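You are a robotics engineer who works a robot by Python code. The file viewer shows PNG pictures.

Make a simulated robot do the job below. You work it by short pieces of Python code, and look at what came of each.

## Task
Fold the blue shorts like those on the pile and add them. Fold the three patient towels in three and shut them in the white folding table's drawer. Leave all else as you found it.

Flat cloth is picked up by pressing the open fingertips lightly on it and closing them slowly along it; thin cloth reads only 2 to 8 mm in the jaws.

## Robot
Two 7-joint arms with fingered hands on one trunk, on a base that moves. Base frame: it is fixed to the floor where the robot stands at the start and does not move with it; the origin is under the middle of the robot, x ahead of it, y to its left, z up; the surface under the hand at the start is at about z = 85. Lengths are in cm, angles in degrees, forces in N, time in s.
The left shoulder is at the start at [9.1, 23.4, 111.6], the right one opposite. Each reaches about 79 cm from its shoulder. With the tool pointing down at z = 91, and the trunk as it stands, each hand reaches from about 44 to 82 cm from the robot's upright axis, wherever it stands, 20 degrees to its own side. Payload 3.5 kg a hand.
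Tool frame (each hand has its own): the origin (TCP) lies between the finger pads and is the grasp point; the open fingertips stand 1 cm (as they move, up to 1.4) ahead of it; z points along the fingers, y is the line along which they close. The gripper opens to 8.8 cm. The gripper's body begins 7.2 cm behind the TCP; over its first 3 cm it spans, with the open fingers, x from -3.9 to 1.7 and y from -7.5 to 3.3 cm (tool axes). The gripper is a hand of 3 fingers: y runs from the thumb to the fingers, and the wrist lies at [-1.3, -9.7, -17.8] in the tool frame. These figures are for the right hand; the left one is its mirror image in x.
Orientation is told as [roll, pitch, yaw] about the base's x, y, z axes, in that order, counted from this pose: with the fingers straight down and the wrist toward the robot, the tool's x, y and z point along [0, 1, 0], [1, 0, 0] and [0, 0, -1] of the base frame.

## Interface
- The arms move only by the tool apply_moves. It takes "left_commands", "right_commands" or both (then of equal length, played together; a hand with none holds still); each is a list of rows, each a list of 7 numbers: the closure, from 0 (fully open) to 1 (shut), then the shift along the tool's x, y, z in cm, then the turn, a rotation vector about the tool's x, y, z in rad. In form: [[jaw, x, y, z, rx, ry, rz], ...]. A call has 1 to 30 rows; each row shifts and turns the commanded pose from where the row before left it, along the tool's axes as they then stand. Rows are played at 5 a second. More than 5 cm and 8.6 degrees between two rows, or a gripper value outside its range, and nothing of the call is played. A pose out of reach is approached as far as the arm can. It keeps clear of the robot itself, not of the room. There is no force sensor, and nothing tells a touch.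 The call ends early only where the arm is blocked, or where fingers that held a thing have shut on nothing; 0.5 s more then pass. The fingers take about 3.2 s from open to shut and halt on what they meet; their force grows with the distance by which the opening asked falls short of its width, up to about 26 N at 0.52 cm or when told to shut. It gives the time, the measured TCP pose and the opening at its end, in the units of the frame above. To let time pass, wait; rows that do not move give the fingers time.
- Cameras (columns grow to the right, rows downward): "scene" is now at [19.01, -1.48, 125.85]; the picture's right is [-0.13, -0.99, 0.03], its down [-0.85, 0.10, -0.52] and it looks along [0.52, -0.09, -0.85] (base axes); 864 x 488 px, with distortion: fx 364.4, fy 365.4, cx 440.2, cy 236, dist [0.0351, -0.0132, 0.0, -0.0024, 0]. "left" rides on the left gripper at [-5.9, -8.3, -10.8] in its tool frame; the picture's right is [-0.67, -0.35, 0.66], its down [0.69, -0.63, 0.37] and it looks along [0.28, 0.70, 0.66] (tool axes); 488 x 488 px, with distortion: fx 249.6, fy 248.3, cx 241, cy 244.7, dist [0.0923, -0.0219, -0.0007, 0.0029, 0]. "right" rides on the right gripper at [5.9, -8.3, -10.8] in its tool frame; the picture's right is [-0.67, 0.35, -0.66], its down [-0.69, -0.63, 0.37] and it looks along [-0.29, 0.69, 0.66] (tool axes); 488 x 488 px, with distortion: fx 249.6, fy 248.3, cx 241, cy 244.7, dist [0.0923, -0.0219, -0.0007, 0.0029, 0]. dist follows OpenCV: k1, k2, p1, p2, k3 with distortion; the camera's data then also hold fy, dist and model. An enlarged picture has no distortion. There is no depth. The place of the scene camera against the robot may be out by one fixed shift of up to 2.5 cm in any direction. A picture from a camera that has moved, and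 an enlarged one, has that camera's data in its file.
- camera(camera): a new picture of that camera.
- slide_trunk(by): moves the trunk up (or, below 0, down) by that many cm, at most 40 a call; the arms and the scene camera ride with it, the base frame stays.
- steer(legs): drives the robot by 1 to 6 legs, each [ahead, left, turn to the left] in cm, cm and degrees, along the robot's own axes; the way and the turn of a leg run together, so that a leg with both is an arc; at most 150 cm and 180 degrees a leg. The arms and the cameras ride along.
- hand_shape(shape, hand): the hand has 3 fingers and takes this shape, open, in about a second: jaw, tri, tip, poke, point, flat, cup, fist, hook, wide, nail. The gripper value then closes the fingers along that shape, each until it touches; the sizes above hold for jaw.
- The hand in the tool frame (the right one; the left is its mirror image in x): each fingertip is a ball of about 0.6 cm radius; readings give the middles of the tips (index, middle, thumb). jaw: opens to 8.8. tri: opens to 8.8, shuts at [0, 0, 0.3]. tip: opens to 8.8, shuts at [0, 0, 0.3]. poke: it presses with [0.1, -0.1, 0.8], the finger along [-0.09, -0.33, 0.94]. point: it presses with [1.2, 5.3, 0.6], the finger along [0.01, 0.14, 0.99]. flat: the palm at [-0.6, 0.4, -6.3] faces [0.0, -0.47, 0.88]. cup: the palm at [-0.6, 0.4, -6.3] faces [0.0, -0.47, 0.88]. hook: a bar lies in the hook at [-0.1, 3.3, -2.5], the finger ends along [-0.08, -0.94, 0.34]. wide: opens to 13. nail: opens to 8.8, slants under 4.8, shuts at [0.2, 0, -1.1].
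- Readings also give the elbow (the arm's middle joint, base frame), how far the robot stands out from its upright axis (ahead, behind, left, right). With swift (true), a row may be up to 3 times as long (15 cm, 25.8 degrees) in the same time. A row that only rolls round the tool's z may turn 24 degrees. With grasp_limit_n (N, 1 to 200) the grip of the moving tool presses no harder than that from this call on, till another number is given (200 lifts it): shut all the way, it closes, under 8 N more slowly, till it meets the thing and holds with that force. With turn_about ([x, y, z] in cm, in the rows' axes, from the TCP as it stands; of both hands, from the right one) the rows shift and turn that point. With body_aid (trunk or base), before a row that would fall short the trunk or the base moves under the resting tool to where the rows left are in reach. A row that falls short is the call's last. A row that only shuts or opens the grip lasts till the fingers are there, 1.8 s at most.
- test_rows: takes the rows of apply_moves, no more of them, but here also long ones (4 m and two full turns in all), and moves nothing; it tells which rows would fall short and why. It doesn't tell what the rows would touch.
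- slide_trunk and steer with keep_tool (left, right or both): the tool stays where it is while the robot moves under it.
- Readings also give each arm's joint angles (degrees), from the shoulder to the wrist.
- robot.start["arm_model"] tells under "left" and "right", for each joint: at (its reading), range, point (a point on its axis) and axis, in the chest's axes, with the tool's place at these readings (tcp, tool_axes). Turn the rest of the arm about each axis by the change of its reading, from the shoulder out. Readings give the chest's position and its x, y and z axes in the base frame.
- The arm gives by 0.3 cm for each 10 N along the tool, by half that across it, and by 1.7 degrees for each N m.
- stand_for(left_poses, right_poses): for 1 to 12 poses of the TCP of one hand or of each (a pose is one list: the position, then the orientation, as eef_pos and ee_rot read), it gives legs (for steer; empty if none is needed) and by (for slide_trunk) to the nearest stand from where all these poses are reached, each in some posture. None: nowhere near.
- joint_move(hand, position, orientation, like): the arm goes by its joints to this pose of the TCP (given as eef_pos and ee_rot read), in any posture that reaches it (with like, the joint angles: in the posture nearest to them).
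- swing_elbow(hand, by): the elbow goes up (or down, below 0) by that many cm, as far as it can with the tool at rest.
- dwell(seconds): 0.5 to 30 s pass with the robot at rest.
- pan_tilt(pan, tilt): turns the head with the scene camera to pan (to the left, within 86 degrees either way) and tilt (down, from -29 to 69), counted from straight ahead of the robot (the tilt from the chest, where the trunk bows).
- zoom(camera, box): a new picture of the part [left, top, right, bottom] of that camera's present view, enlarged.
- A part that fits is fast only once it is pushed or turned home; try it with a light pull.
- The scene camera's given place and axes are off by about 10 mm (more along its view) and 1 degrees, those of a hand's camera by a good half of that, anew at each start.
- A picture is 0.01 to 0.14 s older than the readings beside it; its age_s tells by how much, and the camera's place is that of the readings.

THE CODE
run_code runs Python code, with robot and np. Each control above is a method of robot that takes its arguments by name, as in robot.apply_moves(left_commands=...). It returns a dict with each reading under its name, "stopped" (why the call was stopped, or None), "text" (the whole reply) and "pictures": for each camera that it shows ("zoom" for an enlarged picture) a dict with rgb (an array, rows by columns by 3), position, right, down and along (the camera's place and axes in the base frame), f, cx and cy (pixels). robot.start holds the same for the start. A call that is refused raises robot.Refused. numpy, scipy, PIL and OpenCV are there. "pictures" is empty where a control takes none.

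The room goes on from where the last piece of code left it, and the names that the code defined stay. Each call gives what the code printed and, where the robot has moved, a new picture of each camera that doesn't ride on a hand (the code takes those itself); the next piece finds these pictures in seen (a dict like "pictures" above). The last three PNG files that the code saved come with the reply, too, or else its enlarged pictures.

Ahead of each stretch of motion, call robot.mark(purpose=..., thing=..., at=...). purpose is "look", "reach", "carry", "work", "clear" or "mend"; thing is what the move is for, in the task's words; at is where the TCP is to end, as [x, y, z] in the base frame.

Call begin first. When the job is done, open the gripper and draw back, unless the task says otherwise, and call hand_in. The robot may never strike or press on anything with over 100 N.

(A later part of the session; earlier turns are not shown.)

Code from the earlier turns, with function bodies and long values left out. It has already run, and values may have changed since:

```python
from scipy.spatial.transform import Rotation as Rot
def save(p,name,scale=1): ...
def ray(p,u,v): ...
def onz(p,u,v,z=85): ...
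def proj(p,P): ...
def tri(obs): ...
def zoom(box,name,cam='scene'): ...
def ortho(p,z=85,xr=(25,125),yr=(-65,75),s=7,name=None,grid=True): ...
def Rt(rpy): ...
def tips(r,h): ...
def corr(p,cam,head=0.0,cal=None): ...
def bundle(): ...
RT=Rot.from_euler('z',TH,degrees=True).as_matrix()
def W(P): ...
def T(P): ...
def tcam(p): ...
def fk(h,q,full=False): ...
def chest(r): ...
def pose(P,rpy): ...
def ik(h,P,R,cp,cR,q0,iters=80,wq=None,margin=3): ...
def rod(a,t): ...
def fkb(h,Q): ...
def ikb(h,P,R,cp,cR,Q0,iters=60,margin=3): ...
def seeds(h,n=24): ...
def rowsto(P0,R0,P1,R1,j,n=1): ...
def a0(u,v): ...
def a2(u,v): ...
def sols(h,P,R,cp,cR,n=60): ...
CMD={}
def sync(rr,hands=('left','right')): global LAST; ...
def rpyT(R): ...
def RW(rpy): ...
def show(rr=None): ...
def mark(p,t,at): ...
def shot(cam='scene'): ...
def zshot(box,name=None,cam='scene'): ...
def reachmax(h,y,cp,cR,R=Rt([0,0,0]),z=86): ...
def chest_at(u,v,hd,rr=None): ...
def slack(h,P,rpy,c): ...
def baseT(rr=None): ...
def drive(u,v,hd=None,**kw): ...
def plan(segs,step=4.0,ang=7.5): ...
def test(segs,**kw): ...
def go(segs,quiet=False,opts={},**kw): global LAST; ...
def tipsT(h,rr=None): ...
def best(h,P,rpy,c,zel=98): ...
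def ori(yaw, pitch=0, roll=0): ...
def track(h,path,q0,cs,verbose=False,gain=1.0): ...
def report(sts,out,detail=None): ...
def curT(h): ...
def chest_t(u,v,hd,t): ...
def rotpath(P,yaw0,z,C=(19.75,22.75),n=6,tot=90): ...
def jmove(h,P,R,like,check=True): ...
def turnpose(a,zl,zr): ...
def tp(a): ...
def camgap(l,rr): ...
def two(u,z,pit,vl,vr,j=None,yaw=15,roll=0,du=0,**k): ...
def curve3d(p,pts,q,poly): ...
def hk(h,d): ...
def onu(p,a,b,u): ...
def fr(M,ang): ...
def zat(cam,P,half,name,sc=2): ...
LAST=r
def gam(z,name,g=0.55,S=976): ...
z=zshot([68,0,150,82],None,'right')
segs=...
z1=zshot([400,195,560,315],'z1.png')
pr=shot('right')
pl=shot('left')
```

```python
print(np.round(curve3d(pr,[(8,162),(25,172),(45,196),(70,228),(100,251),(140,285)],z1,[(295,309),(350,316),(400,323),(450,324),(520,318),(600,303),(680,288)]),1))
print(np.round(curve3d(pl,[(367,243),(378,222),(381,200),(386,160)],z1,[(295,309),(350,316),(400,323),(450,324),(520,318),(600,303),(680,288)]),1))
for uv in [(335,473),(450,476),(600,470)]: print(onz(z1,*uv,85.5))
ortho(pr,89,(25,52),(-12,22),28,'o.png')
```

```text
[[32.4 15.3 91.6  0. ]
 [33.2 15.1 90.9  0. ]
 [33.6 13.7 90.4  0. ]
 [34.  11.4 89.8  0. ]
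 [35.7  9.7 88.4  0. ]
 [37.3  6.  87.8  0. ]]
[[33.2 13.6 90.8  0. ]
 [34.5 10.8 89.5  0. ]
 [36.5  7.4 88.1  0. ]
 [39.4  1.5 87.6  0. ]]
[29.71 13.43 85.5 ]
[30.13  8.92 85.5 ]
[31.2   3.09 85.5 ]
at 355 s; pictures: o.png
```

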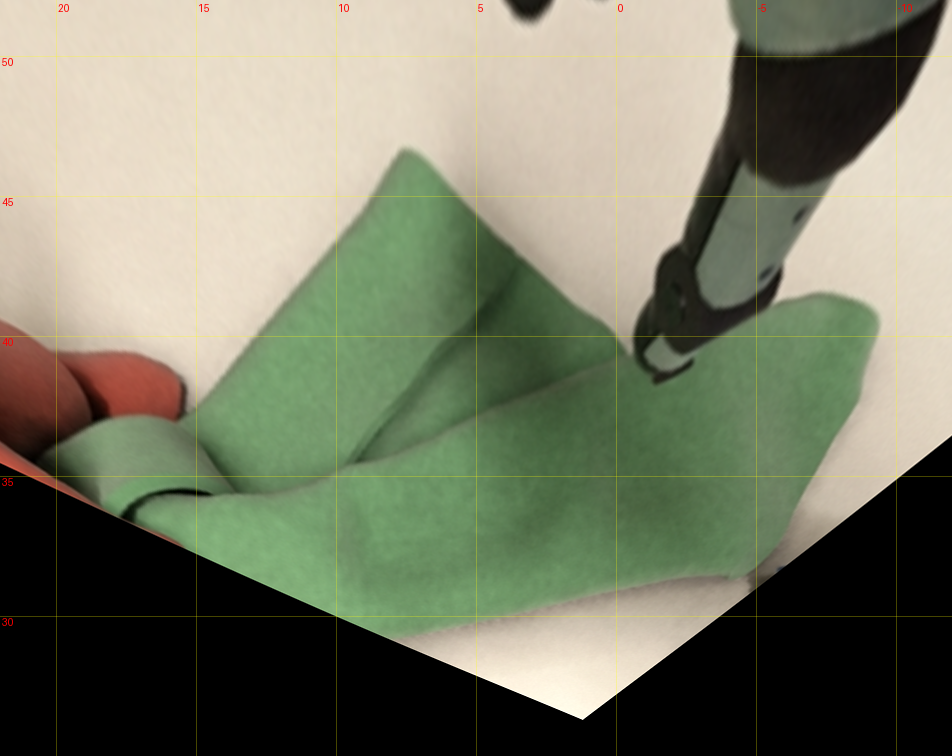

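```python
mark('mend','green patient towel',[32.9,9.6,87.3])
R=ori(20,-3,0)
segs=[dict(r=([33,9.3,92.5],R,0.22),n=3),dict(r=([32.9,9.6,87.3],R,0.22),n=3),dict(r=([32.9,9.6,87.2],R,1.0),n=14),dict(r=(None,None,1.0),n=2)]
print(camgap((T(LAST['left_eef_pos']),ori(-25,-15,-8)),([32.9,9.6,87.3],R)),camgap((T(LAST['left_eef_pos']),ori(-25,-15,-8)),([33,9.3,92.5],R)))
if test(segs): r=go(segs,opts=dict(grasp_limit_n=14))
pr=shot('right');save(pr,'r.png',2)
z1=zshot([400,215,560,335],'z1.png')
```

```text
12.10476565284215 10.253307870249724
22 rows: every row is in reach
t 360.9 stopped None
left T [33.92 21.04 95.99] [ -8.   -15.1  -25.29] open 0.71 q [ 130   57 -136   98   22   -6  120] err [-0.08  0.04 -0.01] elb [  2.94  43.36 127.2 ]
right T [32.79  9.78 87.11] [ 0.2  -2.7  19.91] open 0.78 q [ 84  30 -67  81  68 -76  75] err [-0.11  0.18 -0.09] elb [  8.99 -20.23 105.2 ]
base T [-29.51   7.54] -0.2 chest [19.32, 17.62, 110.64] 11.2 trunk [-18.5, 26.9] out [67.0, 25.0, 43.0, 34.0] head [8.0, 25.9]
at 361 s; pictures: scene, r.png, z1.png
```

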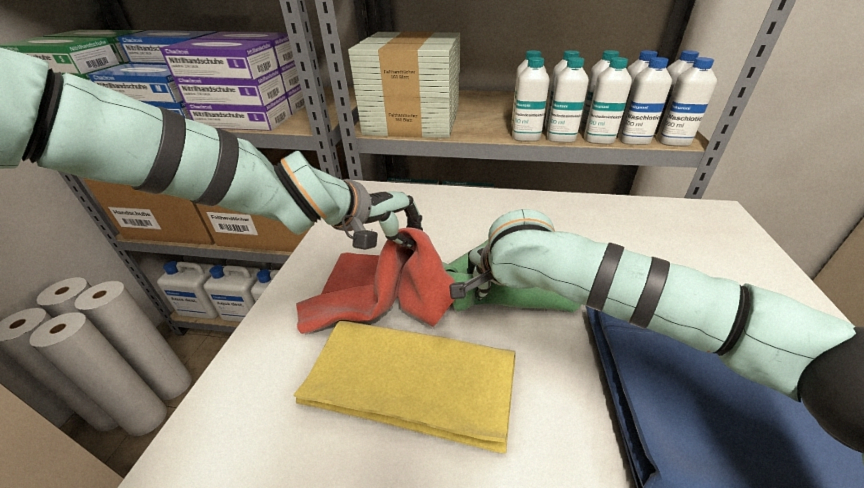

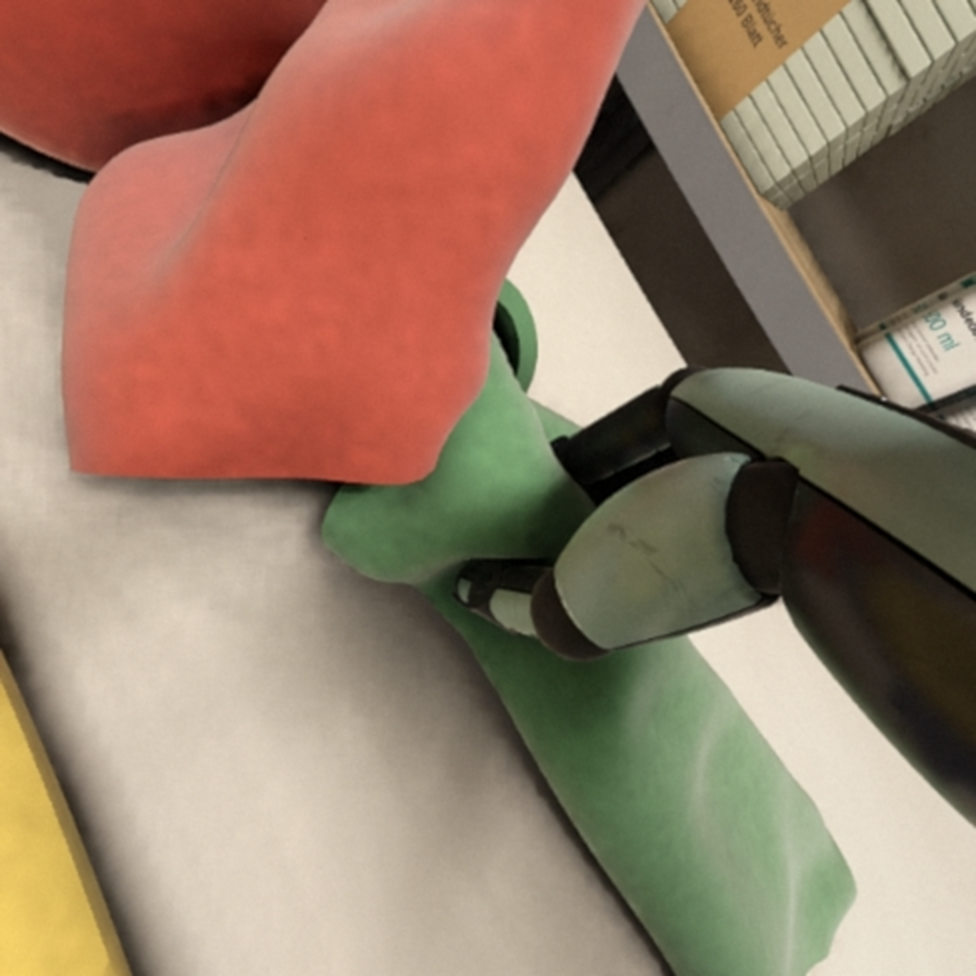

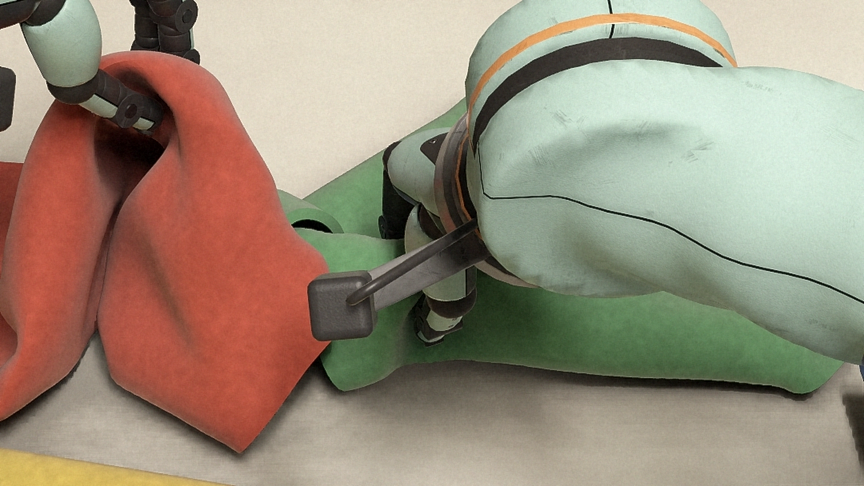

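```python
def gap():
    a=T(LAST['left_eef_pos']);b=T(LAST['right_eef_pos']);ca=T(CMD['left'][0]);cb=T(CMD['right'][0])
    return round(float(np.linalg.norm(a-b)),2),round(float(np.linalg.norm(ca-cb)-np.linalg.norm(a-b)),2),LAST['left_opening'],LAST['right_opening']
mark('mend','link of the red and green towels',[36,24,97])
RL=ori(-22,-15,-12);RR=ori(22,-15,12)
segs=[dict(l=([36,23.5,97],RL,None),r=([36,8.5,96],RR,None),n=4)]
if test(segs): r=go(segs,opts=dict(grasp_limit_n=18));print(gap())
for k in range(1,5):
    r=go([dict(l=([36,23.5+.5*k,97],RL,None),r=([36,8.5-.5*k,96],RR,None),n=2)],quiet=True,opts=dict(grasp_limit_n=18));g=gap();print(g)
    if g[1]>0.45 or r['stopped']: break
z1=zshot([380,180,540,300],'z1.png')
pr=shot('right');save(pr,'r.png',2)
```

```text
4 rows: every row is in reach
t 362.4 stopped None
left T [35.99 23.57 96.97] [-12.1  -15.3  -21.89] open 0.62 q [ 128   58 -136   92   21    2  119] err [-0.01  0.07 -0.03] elb [  2.77  44.25 126.6 ]
right T [36.01  8.63 95.86] [ 12.1  -14.9   22.11] open 0.5 q [ 84  38 -59  85  68 -60  66] err [ 0.01  0.13 -0.14] elb [  8.37 -24.7  106.8 ]
base T [-29.51   7.54] -0.2 chest [19.37, 17.61, 110.58] 11.3 trunk [-18.5, 26.9] out [69.0, 25.0, 44.0, 39.0] head [8.0, 25.9]
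(14.98, 0.05, 0.62, 0.5)
(15.99, 0.04, 0.62, 0.5)
(16.88, 0.15, 0.62, 0.5)
(17.89, 0.14, 0.62, 0.5)
(18.77, 0.26, 0.62, 0.5)
at 366 s; pictures: scene, z1.png, r.png
```

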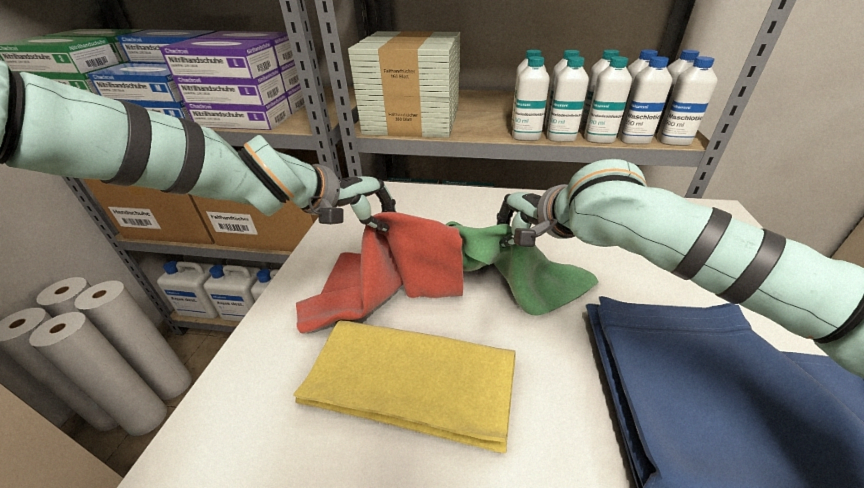

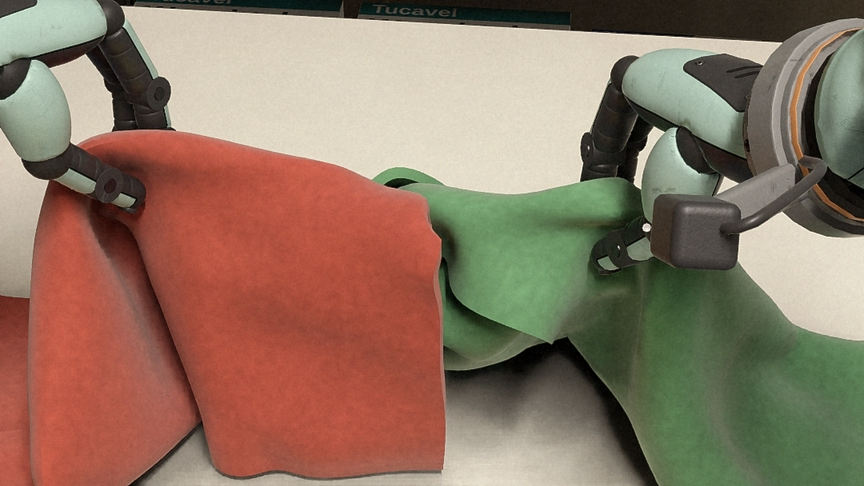

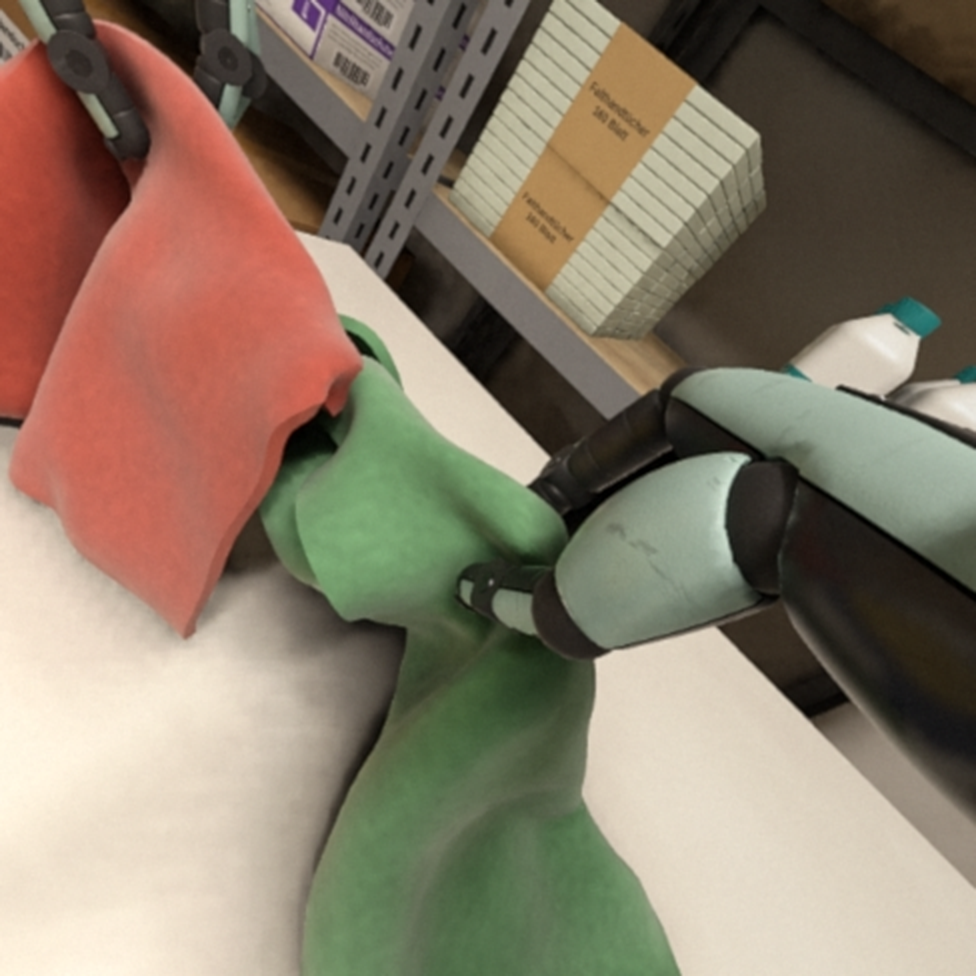

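```python
for k in range(5,10):
    r=go([dict(l=([36,23.5+.5*k,97],RL,None),r=([36,8.5-.5*k,96],RR,None),n=2)],quiet=True,opts=dict(grasp_limit_n=18));g=gap();print(g)
    if g[1]>0.75 or r['stopped']: break
show()
z1=zshot([380,180,540,300],'z1.png')
pr=shot('right');save(pr,'r.png',2)
```

```text
(19.62, 0.4, 0.62, 0.5)
(20.49, 0.53, 0.62, 0.5)
(21.24, 0.78, 0.59, 0.5)
t 368.6 stopped None
left T [35.89 26.69 96.93] [-12.1  -15.2  -21.99] open 0.59 q [ 128   62 -137   91   19    6  116] err [-0.11 -0.31 -0.07] elb [  1.83  45.95 126.3 ]
right T [35.89  5.48 95.84] [ 12.1  -15.    22.31] open 0.5 q [ 82  43 -58  88  70 -59  63] err [-0.11  0.48 -0.16] elb [  7.48 -27.27 106.7 ]
base T [-29.51   7.54] -0.2 chest [19.35, 17.6, 110.58] 11.3 trunk [-18.5, 26.9] out [69.0, 25.0, 46.0, 42.0] head [8.0, 25.9]
at 369 s; pictures: scene, z1.png, r.png
```

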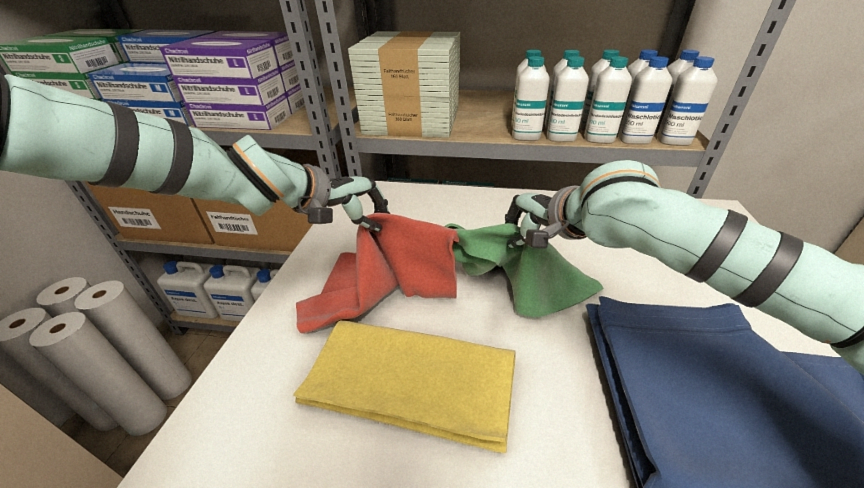

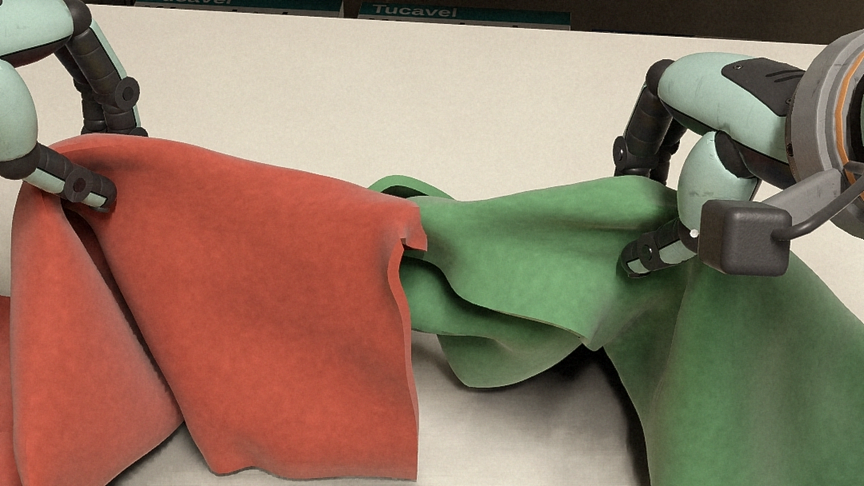

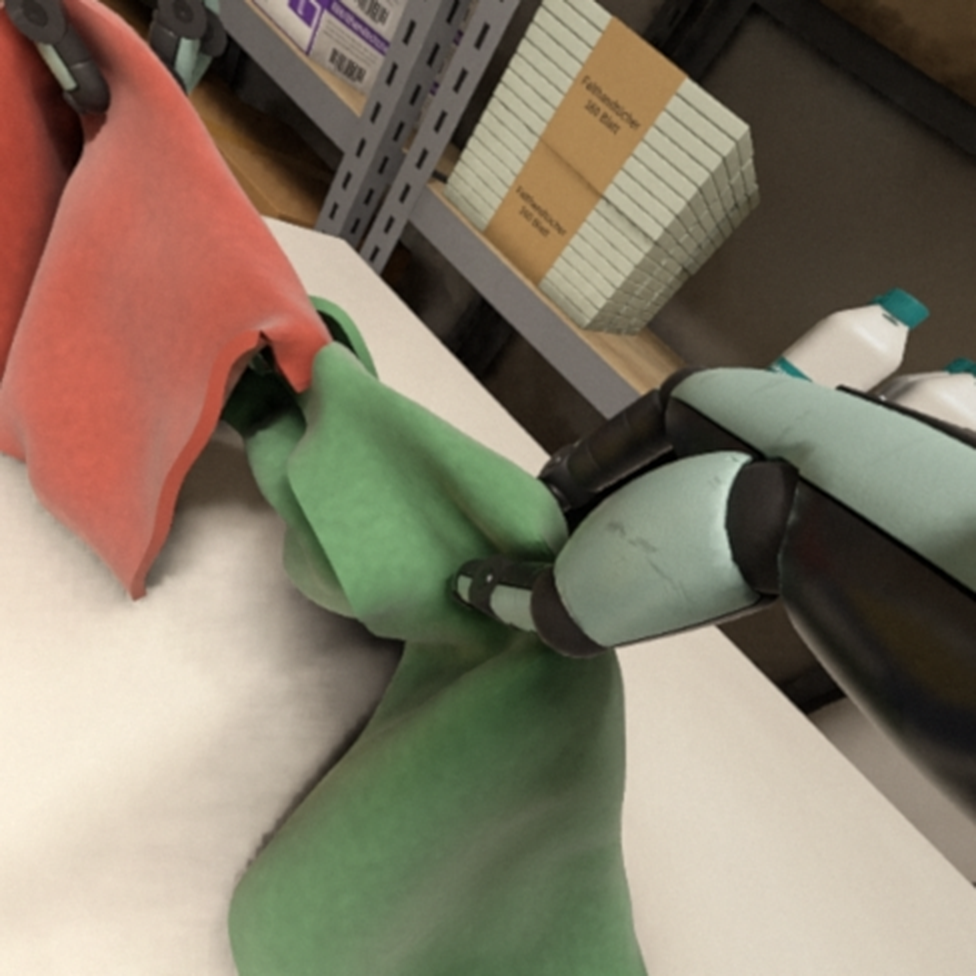

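```python
z=zshot([110,135,200,225],None,'right');gam(z,'zr.png')
z=zshot([438,215,478,260],None,'scene');gam(z,'z1.png')
```

```text
at 369 s; pictures: zr.png, z1.png
```

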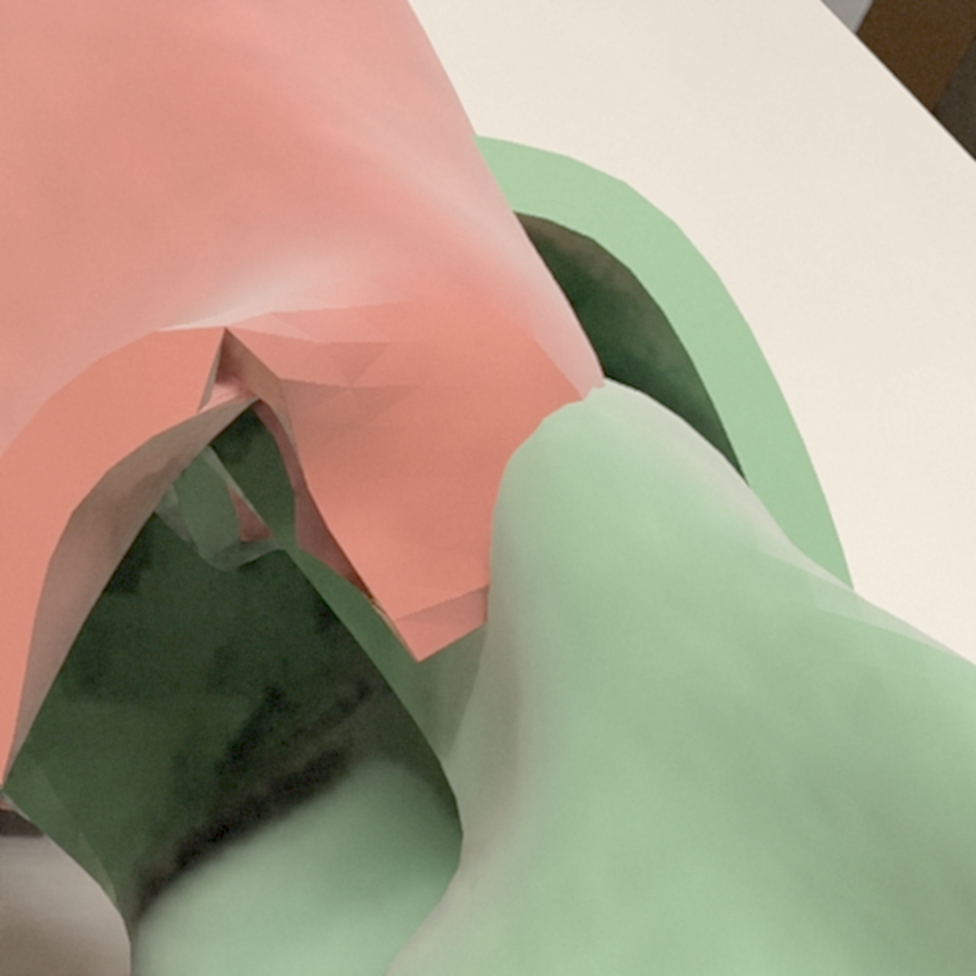

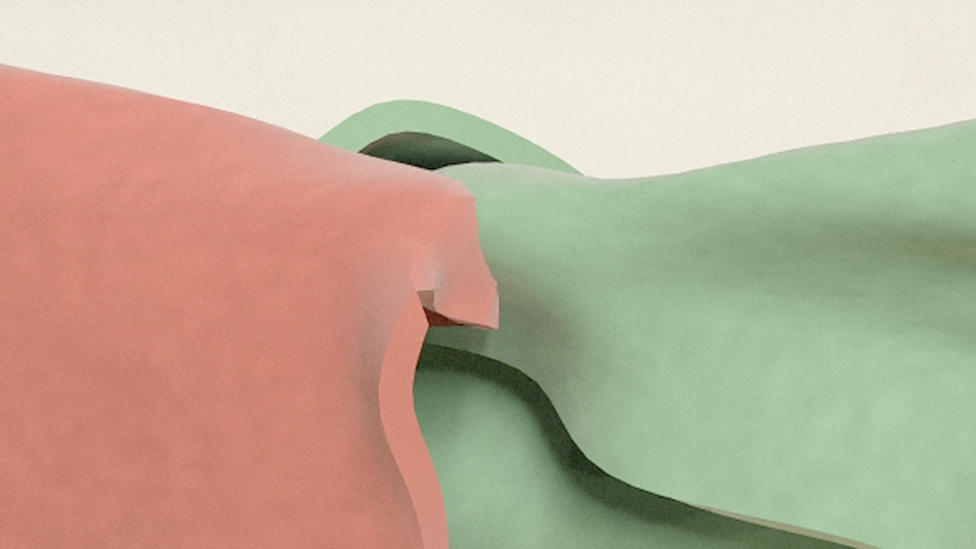

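```python
d=7.0
for k in range(4):
    d+=0.7
    r=go([dict(l=([36,23.5+.5*d,97],RL,None),r=([36,8.5-.5*d,96],RR,None),n=2)],quiet=True,opts=dict(grasp_limit_n=18));g=gap();print(g)
    if g[1]>1.15 or g[1]<0.4 or r['stopped']: break
show()
z=zshot([105,125,215,235],None,'right');gam(z,'zr.png')
z1=zshot([380,180,540,300],'z1.png')
```

```text
(21.8, 0.92, 0.59, 0.47)
(22.48, 0.94, 0.59, 0.4)
(23.09, 1.03, 0.59, 0.4)
(23.63, 1.19, 0.53, 0.37)
t 371.9 stopped None
left T [35.94 27.89 96.88] [-12.2  -15.2  -22.09] open 0.53 q [ 128   63 -138   90   18    7  115] err [-0.06 -0.51 -0.12] elb [  1.56  46.5  126.1 ]
right T [35.92  4.28 95.9 ] [ 12.3  -15.1   22.51] open 0.37 q [ 81  45 -57  89  71 -58  61] err [-0.08  0.68 -0.1 ] elb [  7.01 -28.15 106.8 ]
base T [-29.51   7.54] -0.2 chest [19.34, 17.6, 110.58] 11.2 trunk [-18.5, 26.9] out [69.0, 25.0, 47.0, 43.0] head [8.0, 25.9]
at 372 s; pictures: scene, zr.png, z1.png
```

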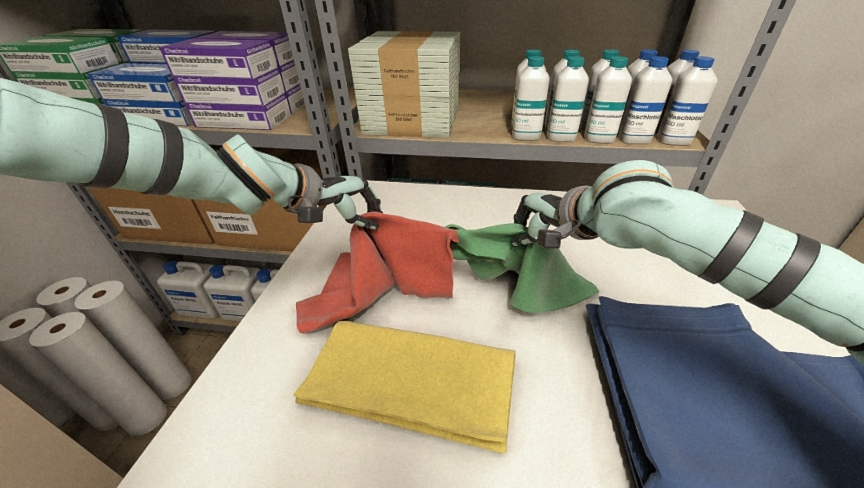

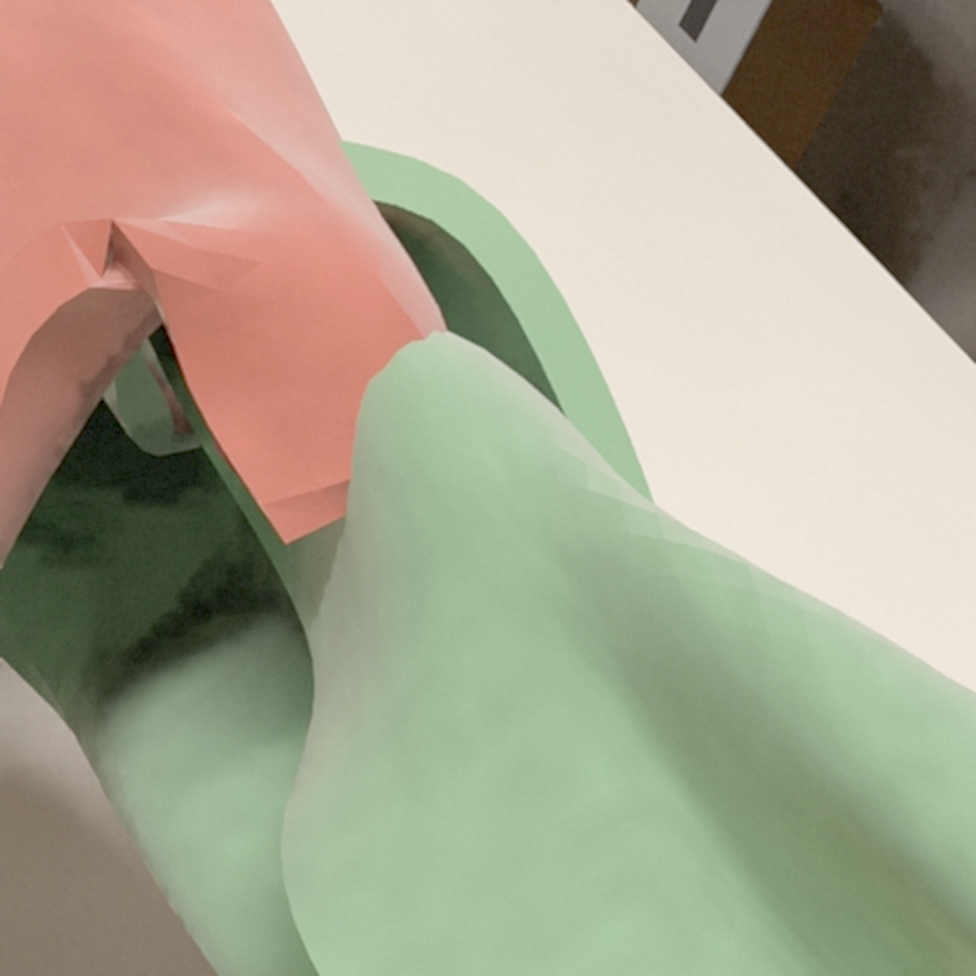

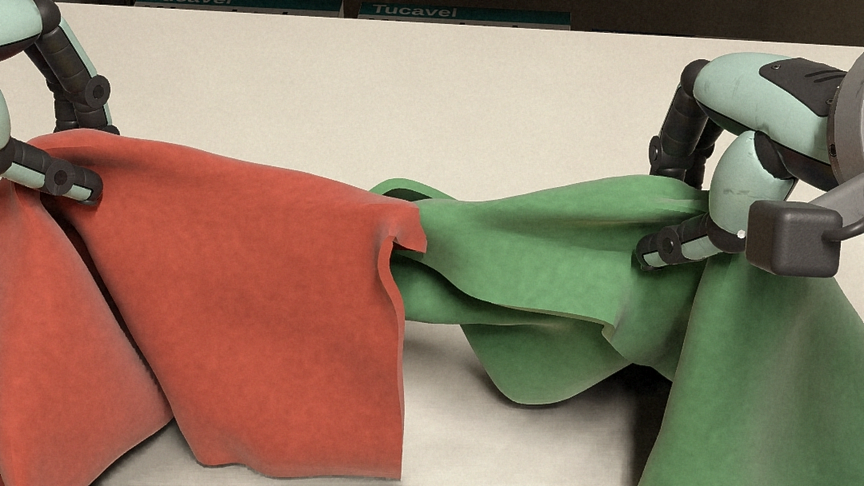

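```python
def hold(d,pl=-15,pr=-15,du=0,dz=0,**k):
    return dict(l=([36+du,23.5+.5*d,97+dz],ori(0,pl+15)@RL,None),r=([36-du,8.5-.5*d,96-dz],ori(0,pr+15)@RR,None),**k)
d=9.3
segs=[hold(d,-48,12,n=5)]
if test(segs): r=go(segs,quiet=True,opts=dict(grasp_limit_n=18));print(gap())
za=zshot([400,190,520,280],'za.png')
segs=[hold(d,12,-48,n=9)]
if not r['stopped'] and gap()[1]>0.4 and test(segs): r=go(segs,quiet=True,opts=dict(grasp_limit_n=18));print(gap())
zb=zshot([400,190,520,280],'zb.png');show()
```

```text
22 rows: left hand would fall short: row 10, 11, 12, 13, 14, 15, 16, 17, 18, 19, 20, 21, 22 (row 10: joint 3 at its end (1 is at the shoulder); short by 0.1 cm and 7.0 degrees; no clear posture reaches the last pose from here; it does with the base 20.0 cm ahead and 0.0 to the left and the trunk moved by -15.0; with body_aid the robot looks for a place from which the rows are in reach)
22 rows: left hand would fall short: row 18, 19, 20, 21, 22 (row 18: the arm is stretched; short by 0.0 cm and 7.0 degrees; the last pose is in reach with the trunk moved by -15.0 cm; with body_aid the robot looks for a place from which the rows are in reach) | right hand would fall short: row 11, 12, 13, 14, 15, 16, 17, 18, 19, 20, 21, 22 (row 11: the arm is stretched; short by 0.0 cm and 7.0 degrees; the last pose is in reach with the trunk moved by -15.0 cm; with body_aid the robot looks for a place from which the rows are in reach)
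t 371.9 stopped None
left T [35.94 27.89 96.88] [-12.2  -15.2  -22.09] open 0.53 q [ 128   63 -138   90   18    7  115] err [-0.06 -0.51 -0.12] elb [  1.56  46.5  126.1 ]
right T [35.92  4.28 95.9 ] [ 12.3  -15.1   22.51] open 0.37 q [ 81  45 -57  89  71 -58  61] err [-0.08  0.68 -0.1 ] elb [  7.01 -28.15 106.8 ]
base T [-29.51   7.54] -0.2 chest [19.34, 17.6, 110.58] 11.2 trunk [-18.5, 26.9] out [69.0, 25.0, 47.0, 43.0] head [8.0, 25.9]
at 372 s; pictures: scene, za.png, zb.png
```

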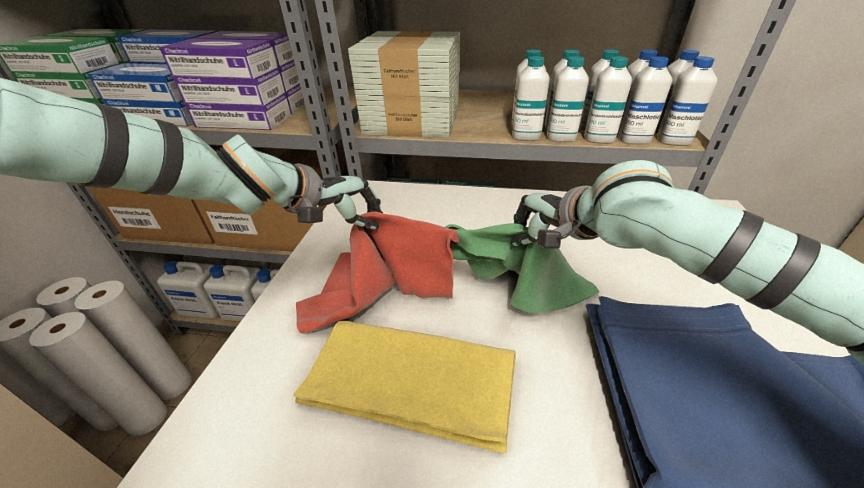

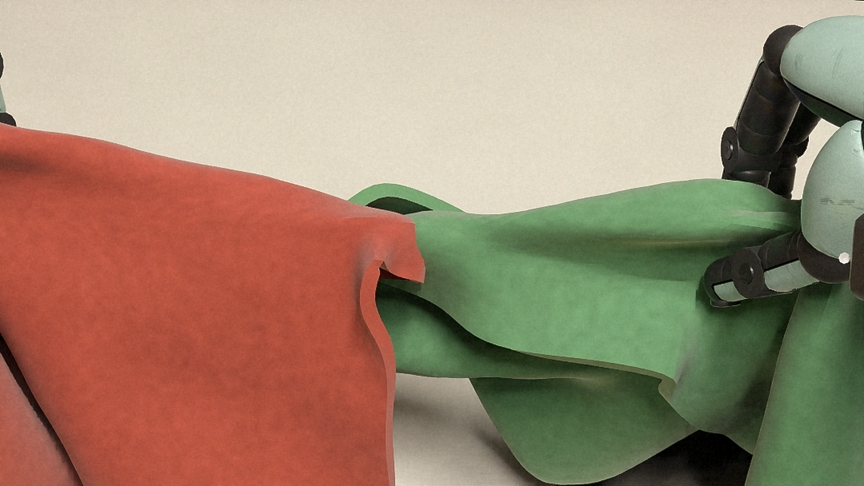

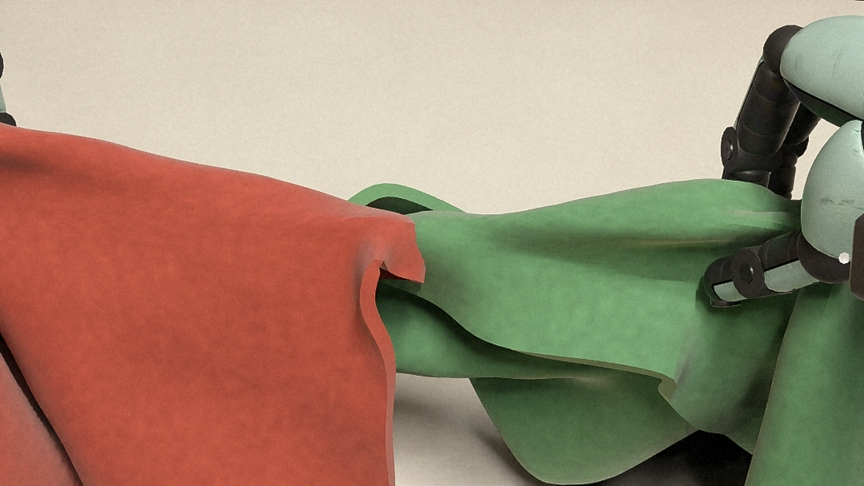

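```python
Ry=lambda a:Rot.from_euler('y',a,degrees=True).as_matrix()
def hold(d,pl=-15,pr=-15,du=0,dz=0,**k):
    return dict(l=([36+du,23.5+.5*d,97+dz],Ry(pl+15)@RL,None),r=([36-du,8.5-.5*d,96-dz],Ry(pr+15)@RR,None),**k)
print(rpyT(RT@hold(9.3,-48,12)['l'][1]),rpyT(RT@hold(9.3,-48,12)['r'][1]))
d=9.3
segs=[hold(d,-45,12,n=5)]
ok=test(segs)
if ok: r=go(segs,quiet=True,opts=dict(grasp_limit_n=18));print(gap())
za=zshot([400,190,520,280],'za.png')
segs=[hold(d,10,-48,n=9)]
if ok and not r['stopped'] and gap()[1]>0.4 and test(segs): r=go(segs,quiet=True,opts=dict(grasp_limit_n=18));print(gap())
zb=zshot([400,190,520,280],'zb.png');show()
```

```text
[  4.72 -44.82 -30.67] [21.95 10.14 21.57]
5 rows: every row is in reach
(23.62, 0.7, 0.22, 0.34)
9 rows: every row is in reach
(23.97, 0.35, 0.03, 0.4)
t 376.1 stopped None
left T [36.02 28.07 96.89] [-21.4    8.3  -21.29] open 0.03 q [ 127   49 -147   66   -6   48  140] err [ 0.02 -0.08 -0.11] elb [  5.13  40.26 125.8 ]
right T [35.95  4.12 95.86] [ -4.5  -44.2   30.71] open 0.4 q [ 63  42 -50 102  15 -47  73] err [-0.05  0.27 -0.14] elb [  3.52 -29.73  98.5 ]
base T [-29.51   7.54] -0.2 chest [19.36, 17.58, 110.63] 11.2 trunk [-18.5, 26.9] out [71.0, 25.0, 39.0, 44.0] head [8.0, 25.9]
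at 376 s; pictures: scene, za.png, zb.png
```

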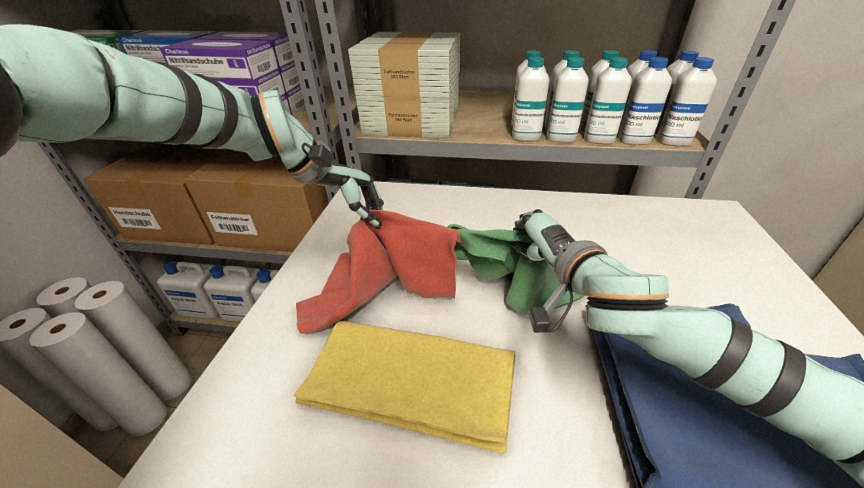

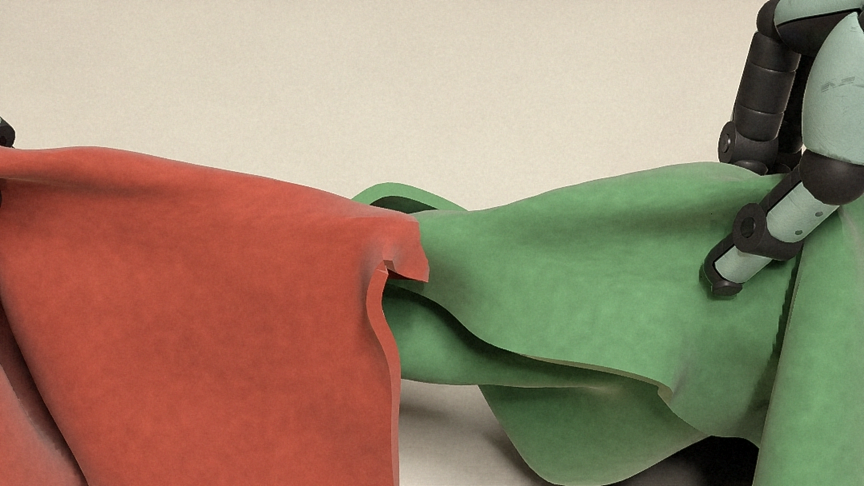

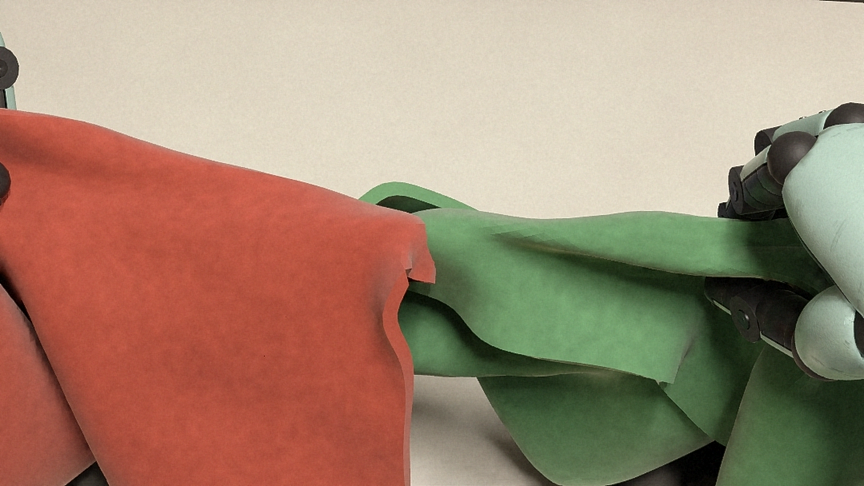

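```python
z=zshot([190,200,340,350],None,'left');gam(z,'zl.png',.7)
z=zshot([335,185,405,245],None,'scene');gam(z,'z1.png',.7)
pl=shot('left');save(pl,'l.png',2)
print(LAST['left_fingertips'],LAST['right_fingertips'])
```

```text
[[-1.14, 0.91, 0.34], [0.97, 0.14, 0.04], [-1.79, 0.0, -0.11]] [[0.0, 1.0, 0.41], [-0.92, 0.33, 0.07], [0.88, 0.13, -0.19]]
at 376 s; pictures: zl.png, z1.png, l.png
```

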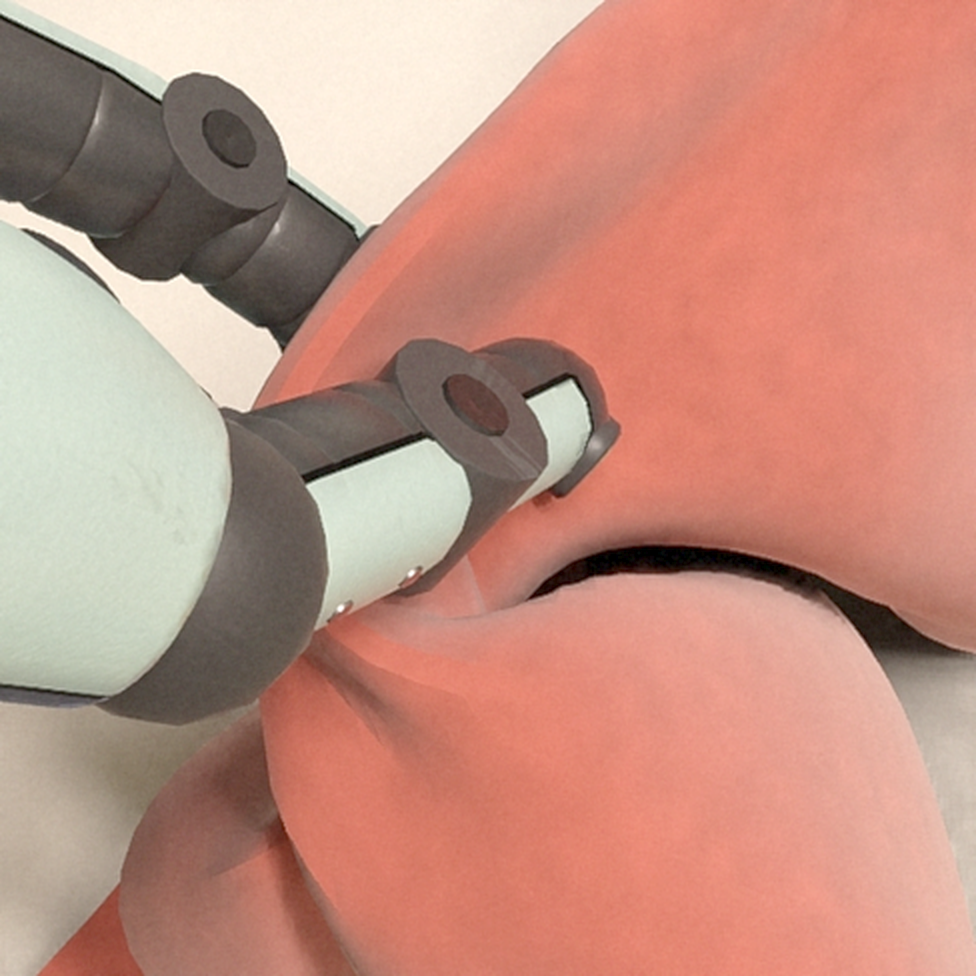

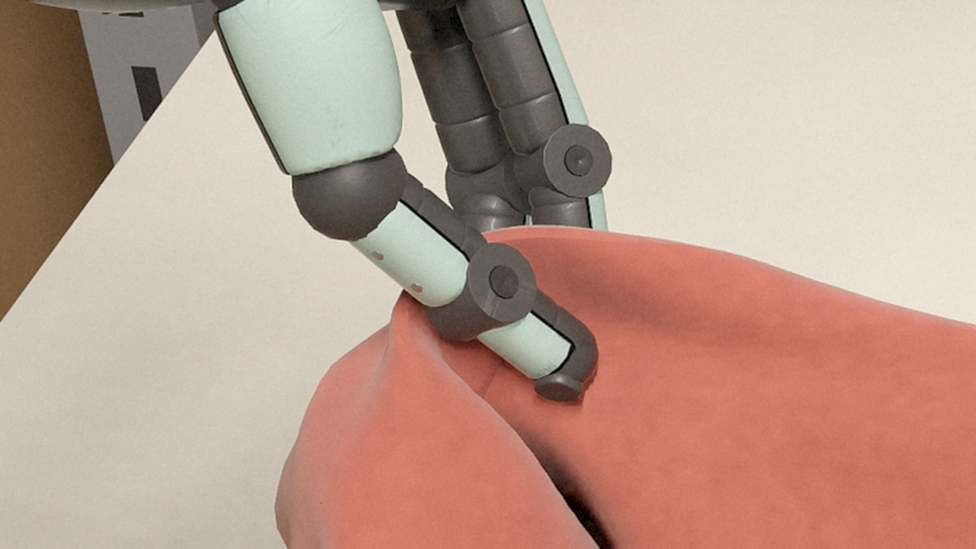

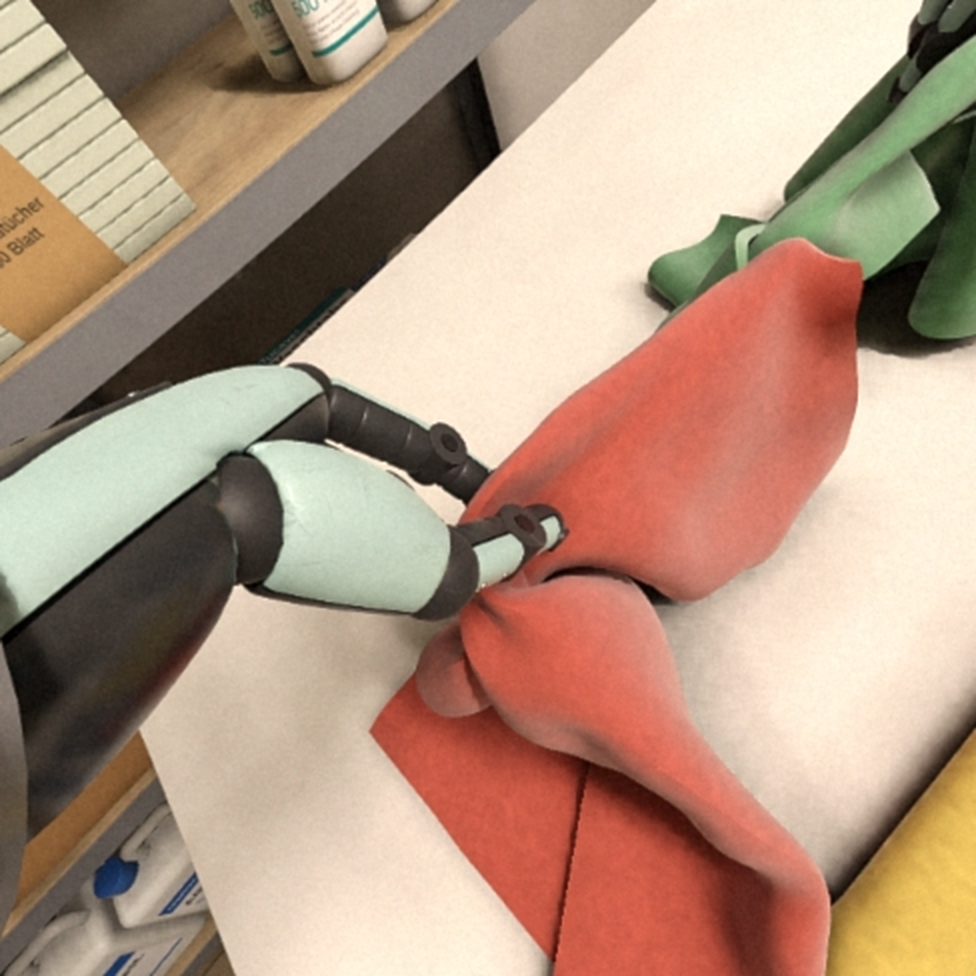

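```python
mark('mend','red patient towel',[41,27,89])
segs=[dict(l=([37,26,96],ori(-20,0,-12),None),r=([37,6,95.5],ori(32,-30,0),None),n=2),
      dict(l=([42,27,89.5],ori(-10,-10,-5),None),r=([42,7.5,90],ori(45,-15,0),None),n=4),
      dict(l=([42,27,89.2],None,0.55),n=6),
      dict(l=([38,27,96],ori(10,-8,-3),0.52),n=3)]
if test(segs): r=go(segs,opts=dict(grasp_limit_n=12))
ps=shot('scene');z1=zshot([340,195,560,335],'z1.png')
pl=shot('left');save(pl,'l.png',2)
print(LAST['left_fingertips'],LAST['right_fingertips'])
```

```text
16 rows: left hand would fall short: row 14, 15, 16 (row 14: joint 3, 7 at its end (1 is at the shoulder); short by 2.7 cm and 7.0 degrees; another posture of the arm reaches the last pose; with body_aid the robot looks for a place from which the rows are in reach)
[[-1.14, 0.91, 0.34], [0.97, 0.14, 0.04], [-1.79, 0.0, -0.11]] [[0.0, 1.0, 0.41], [-0.92, 0.33, 0.07], [0.88, 0.13, -0.19]]
at 376 s; pictures: scene, z1.png, l.png
```

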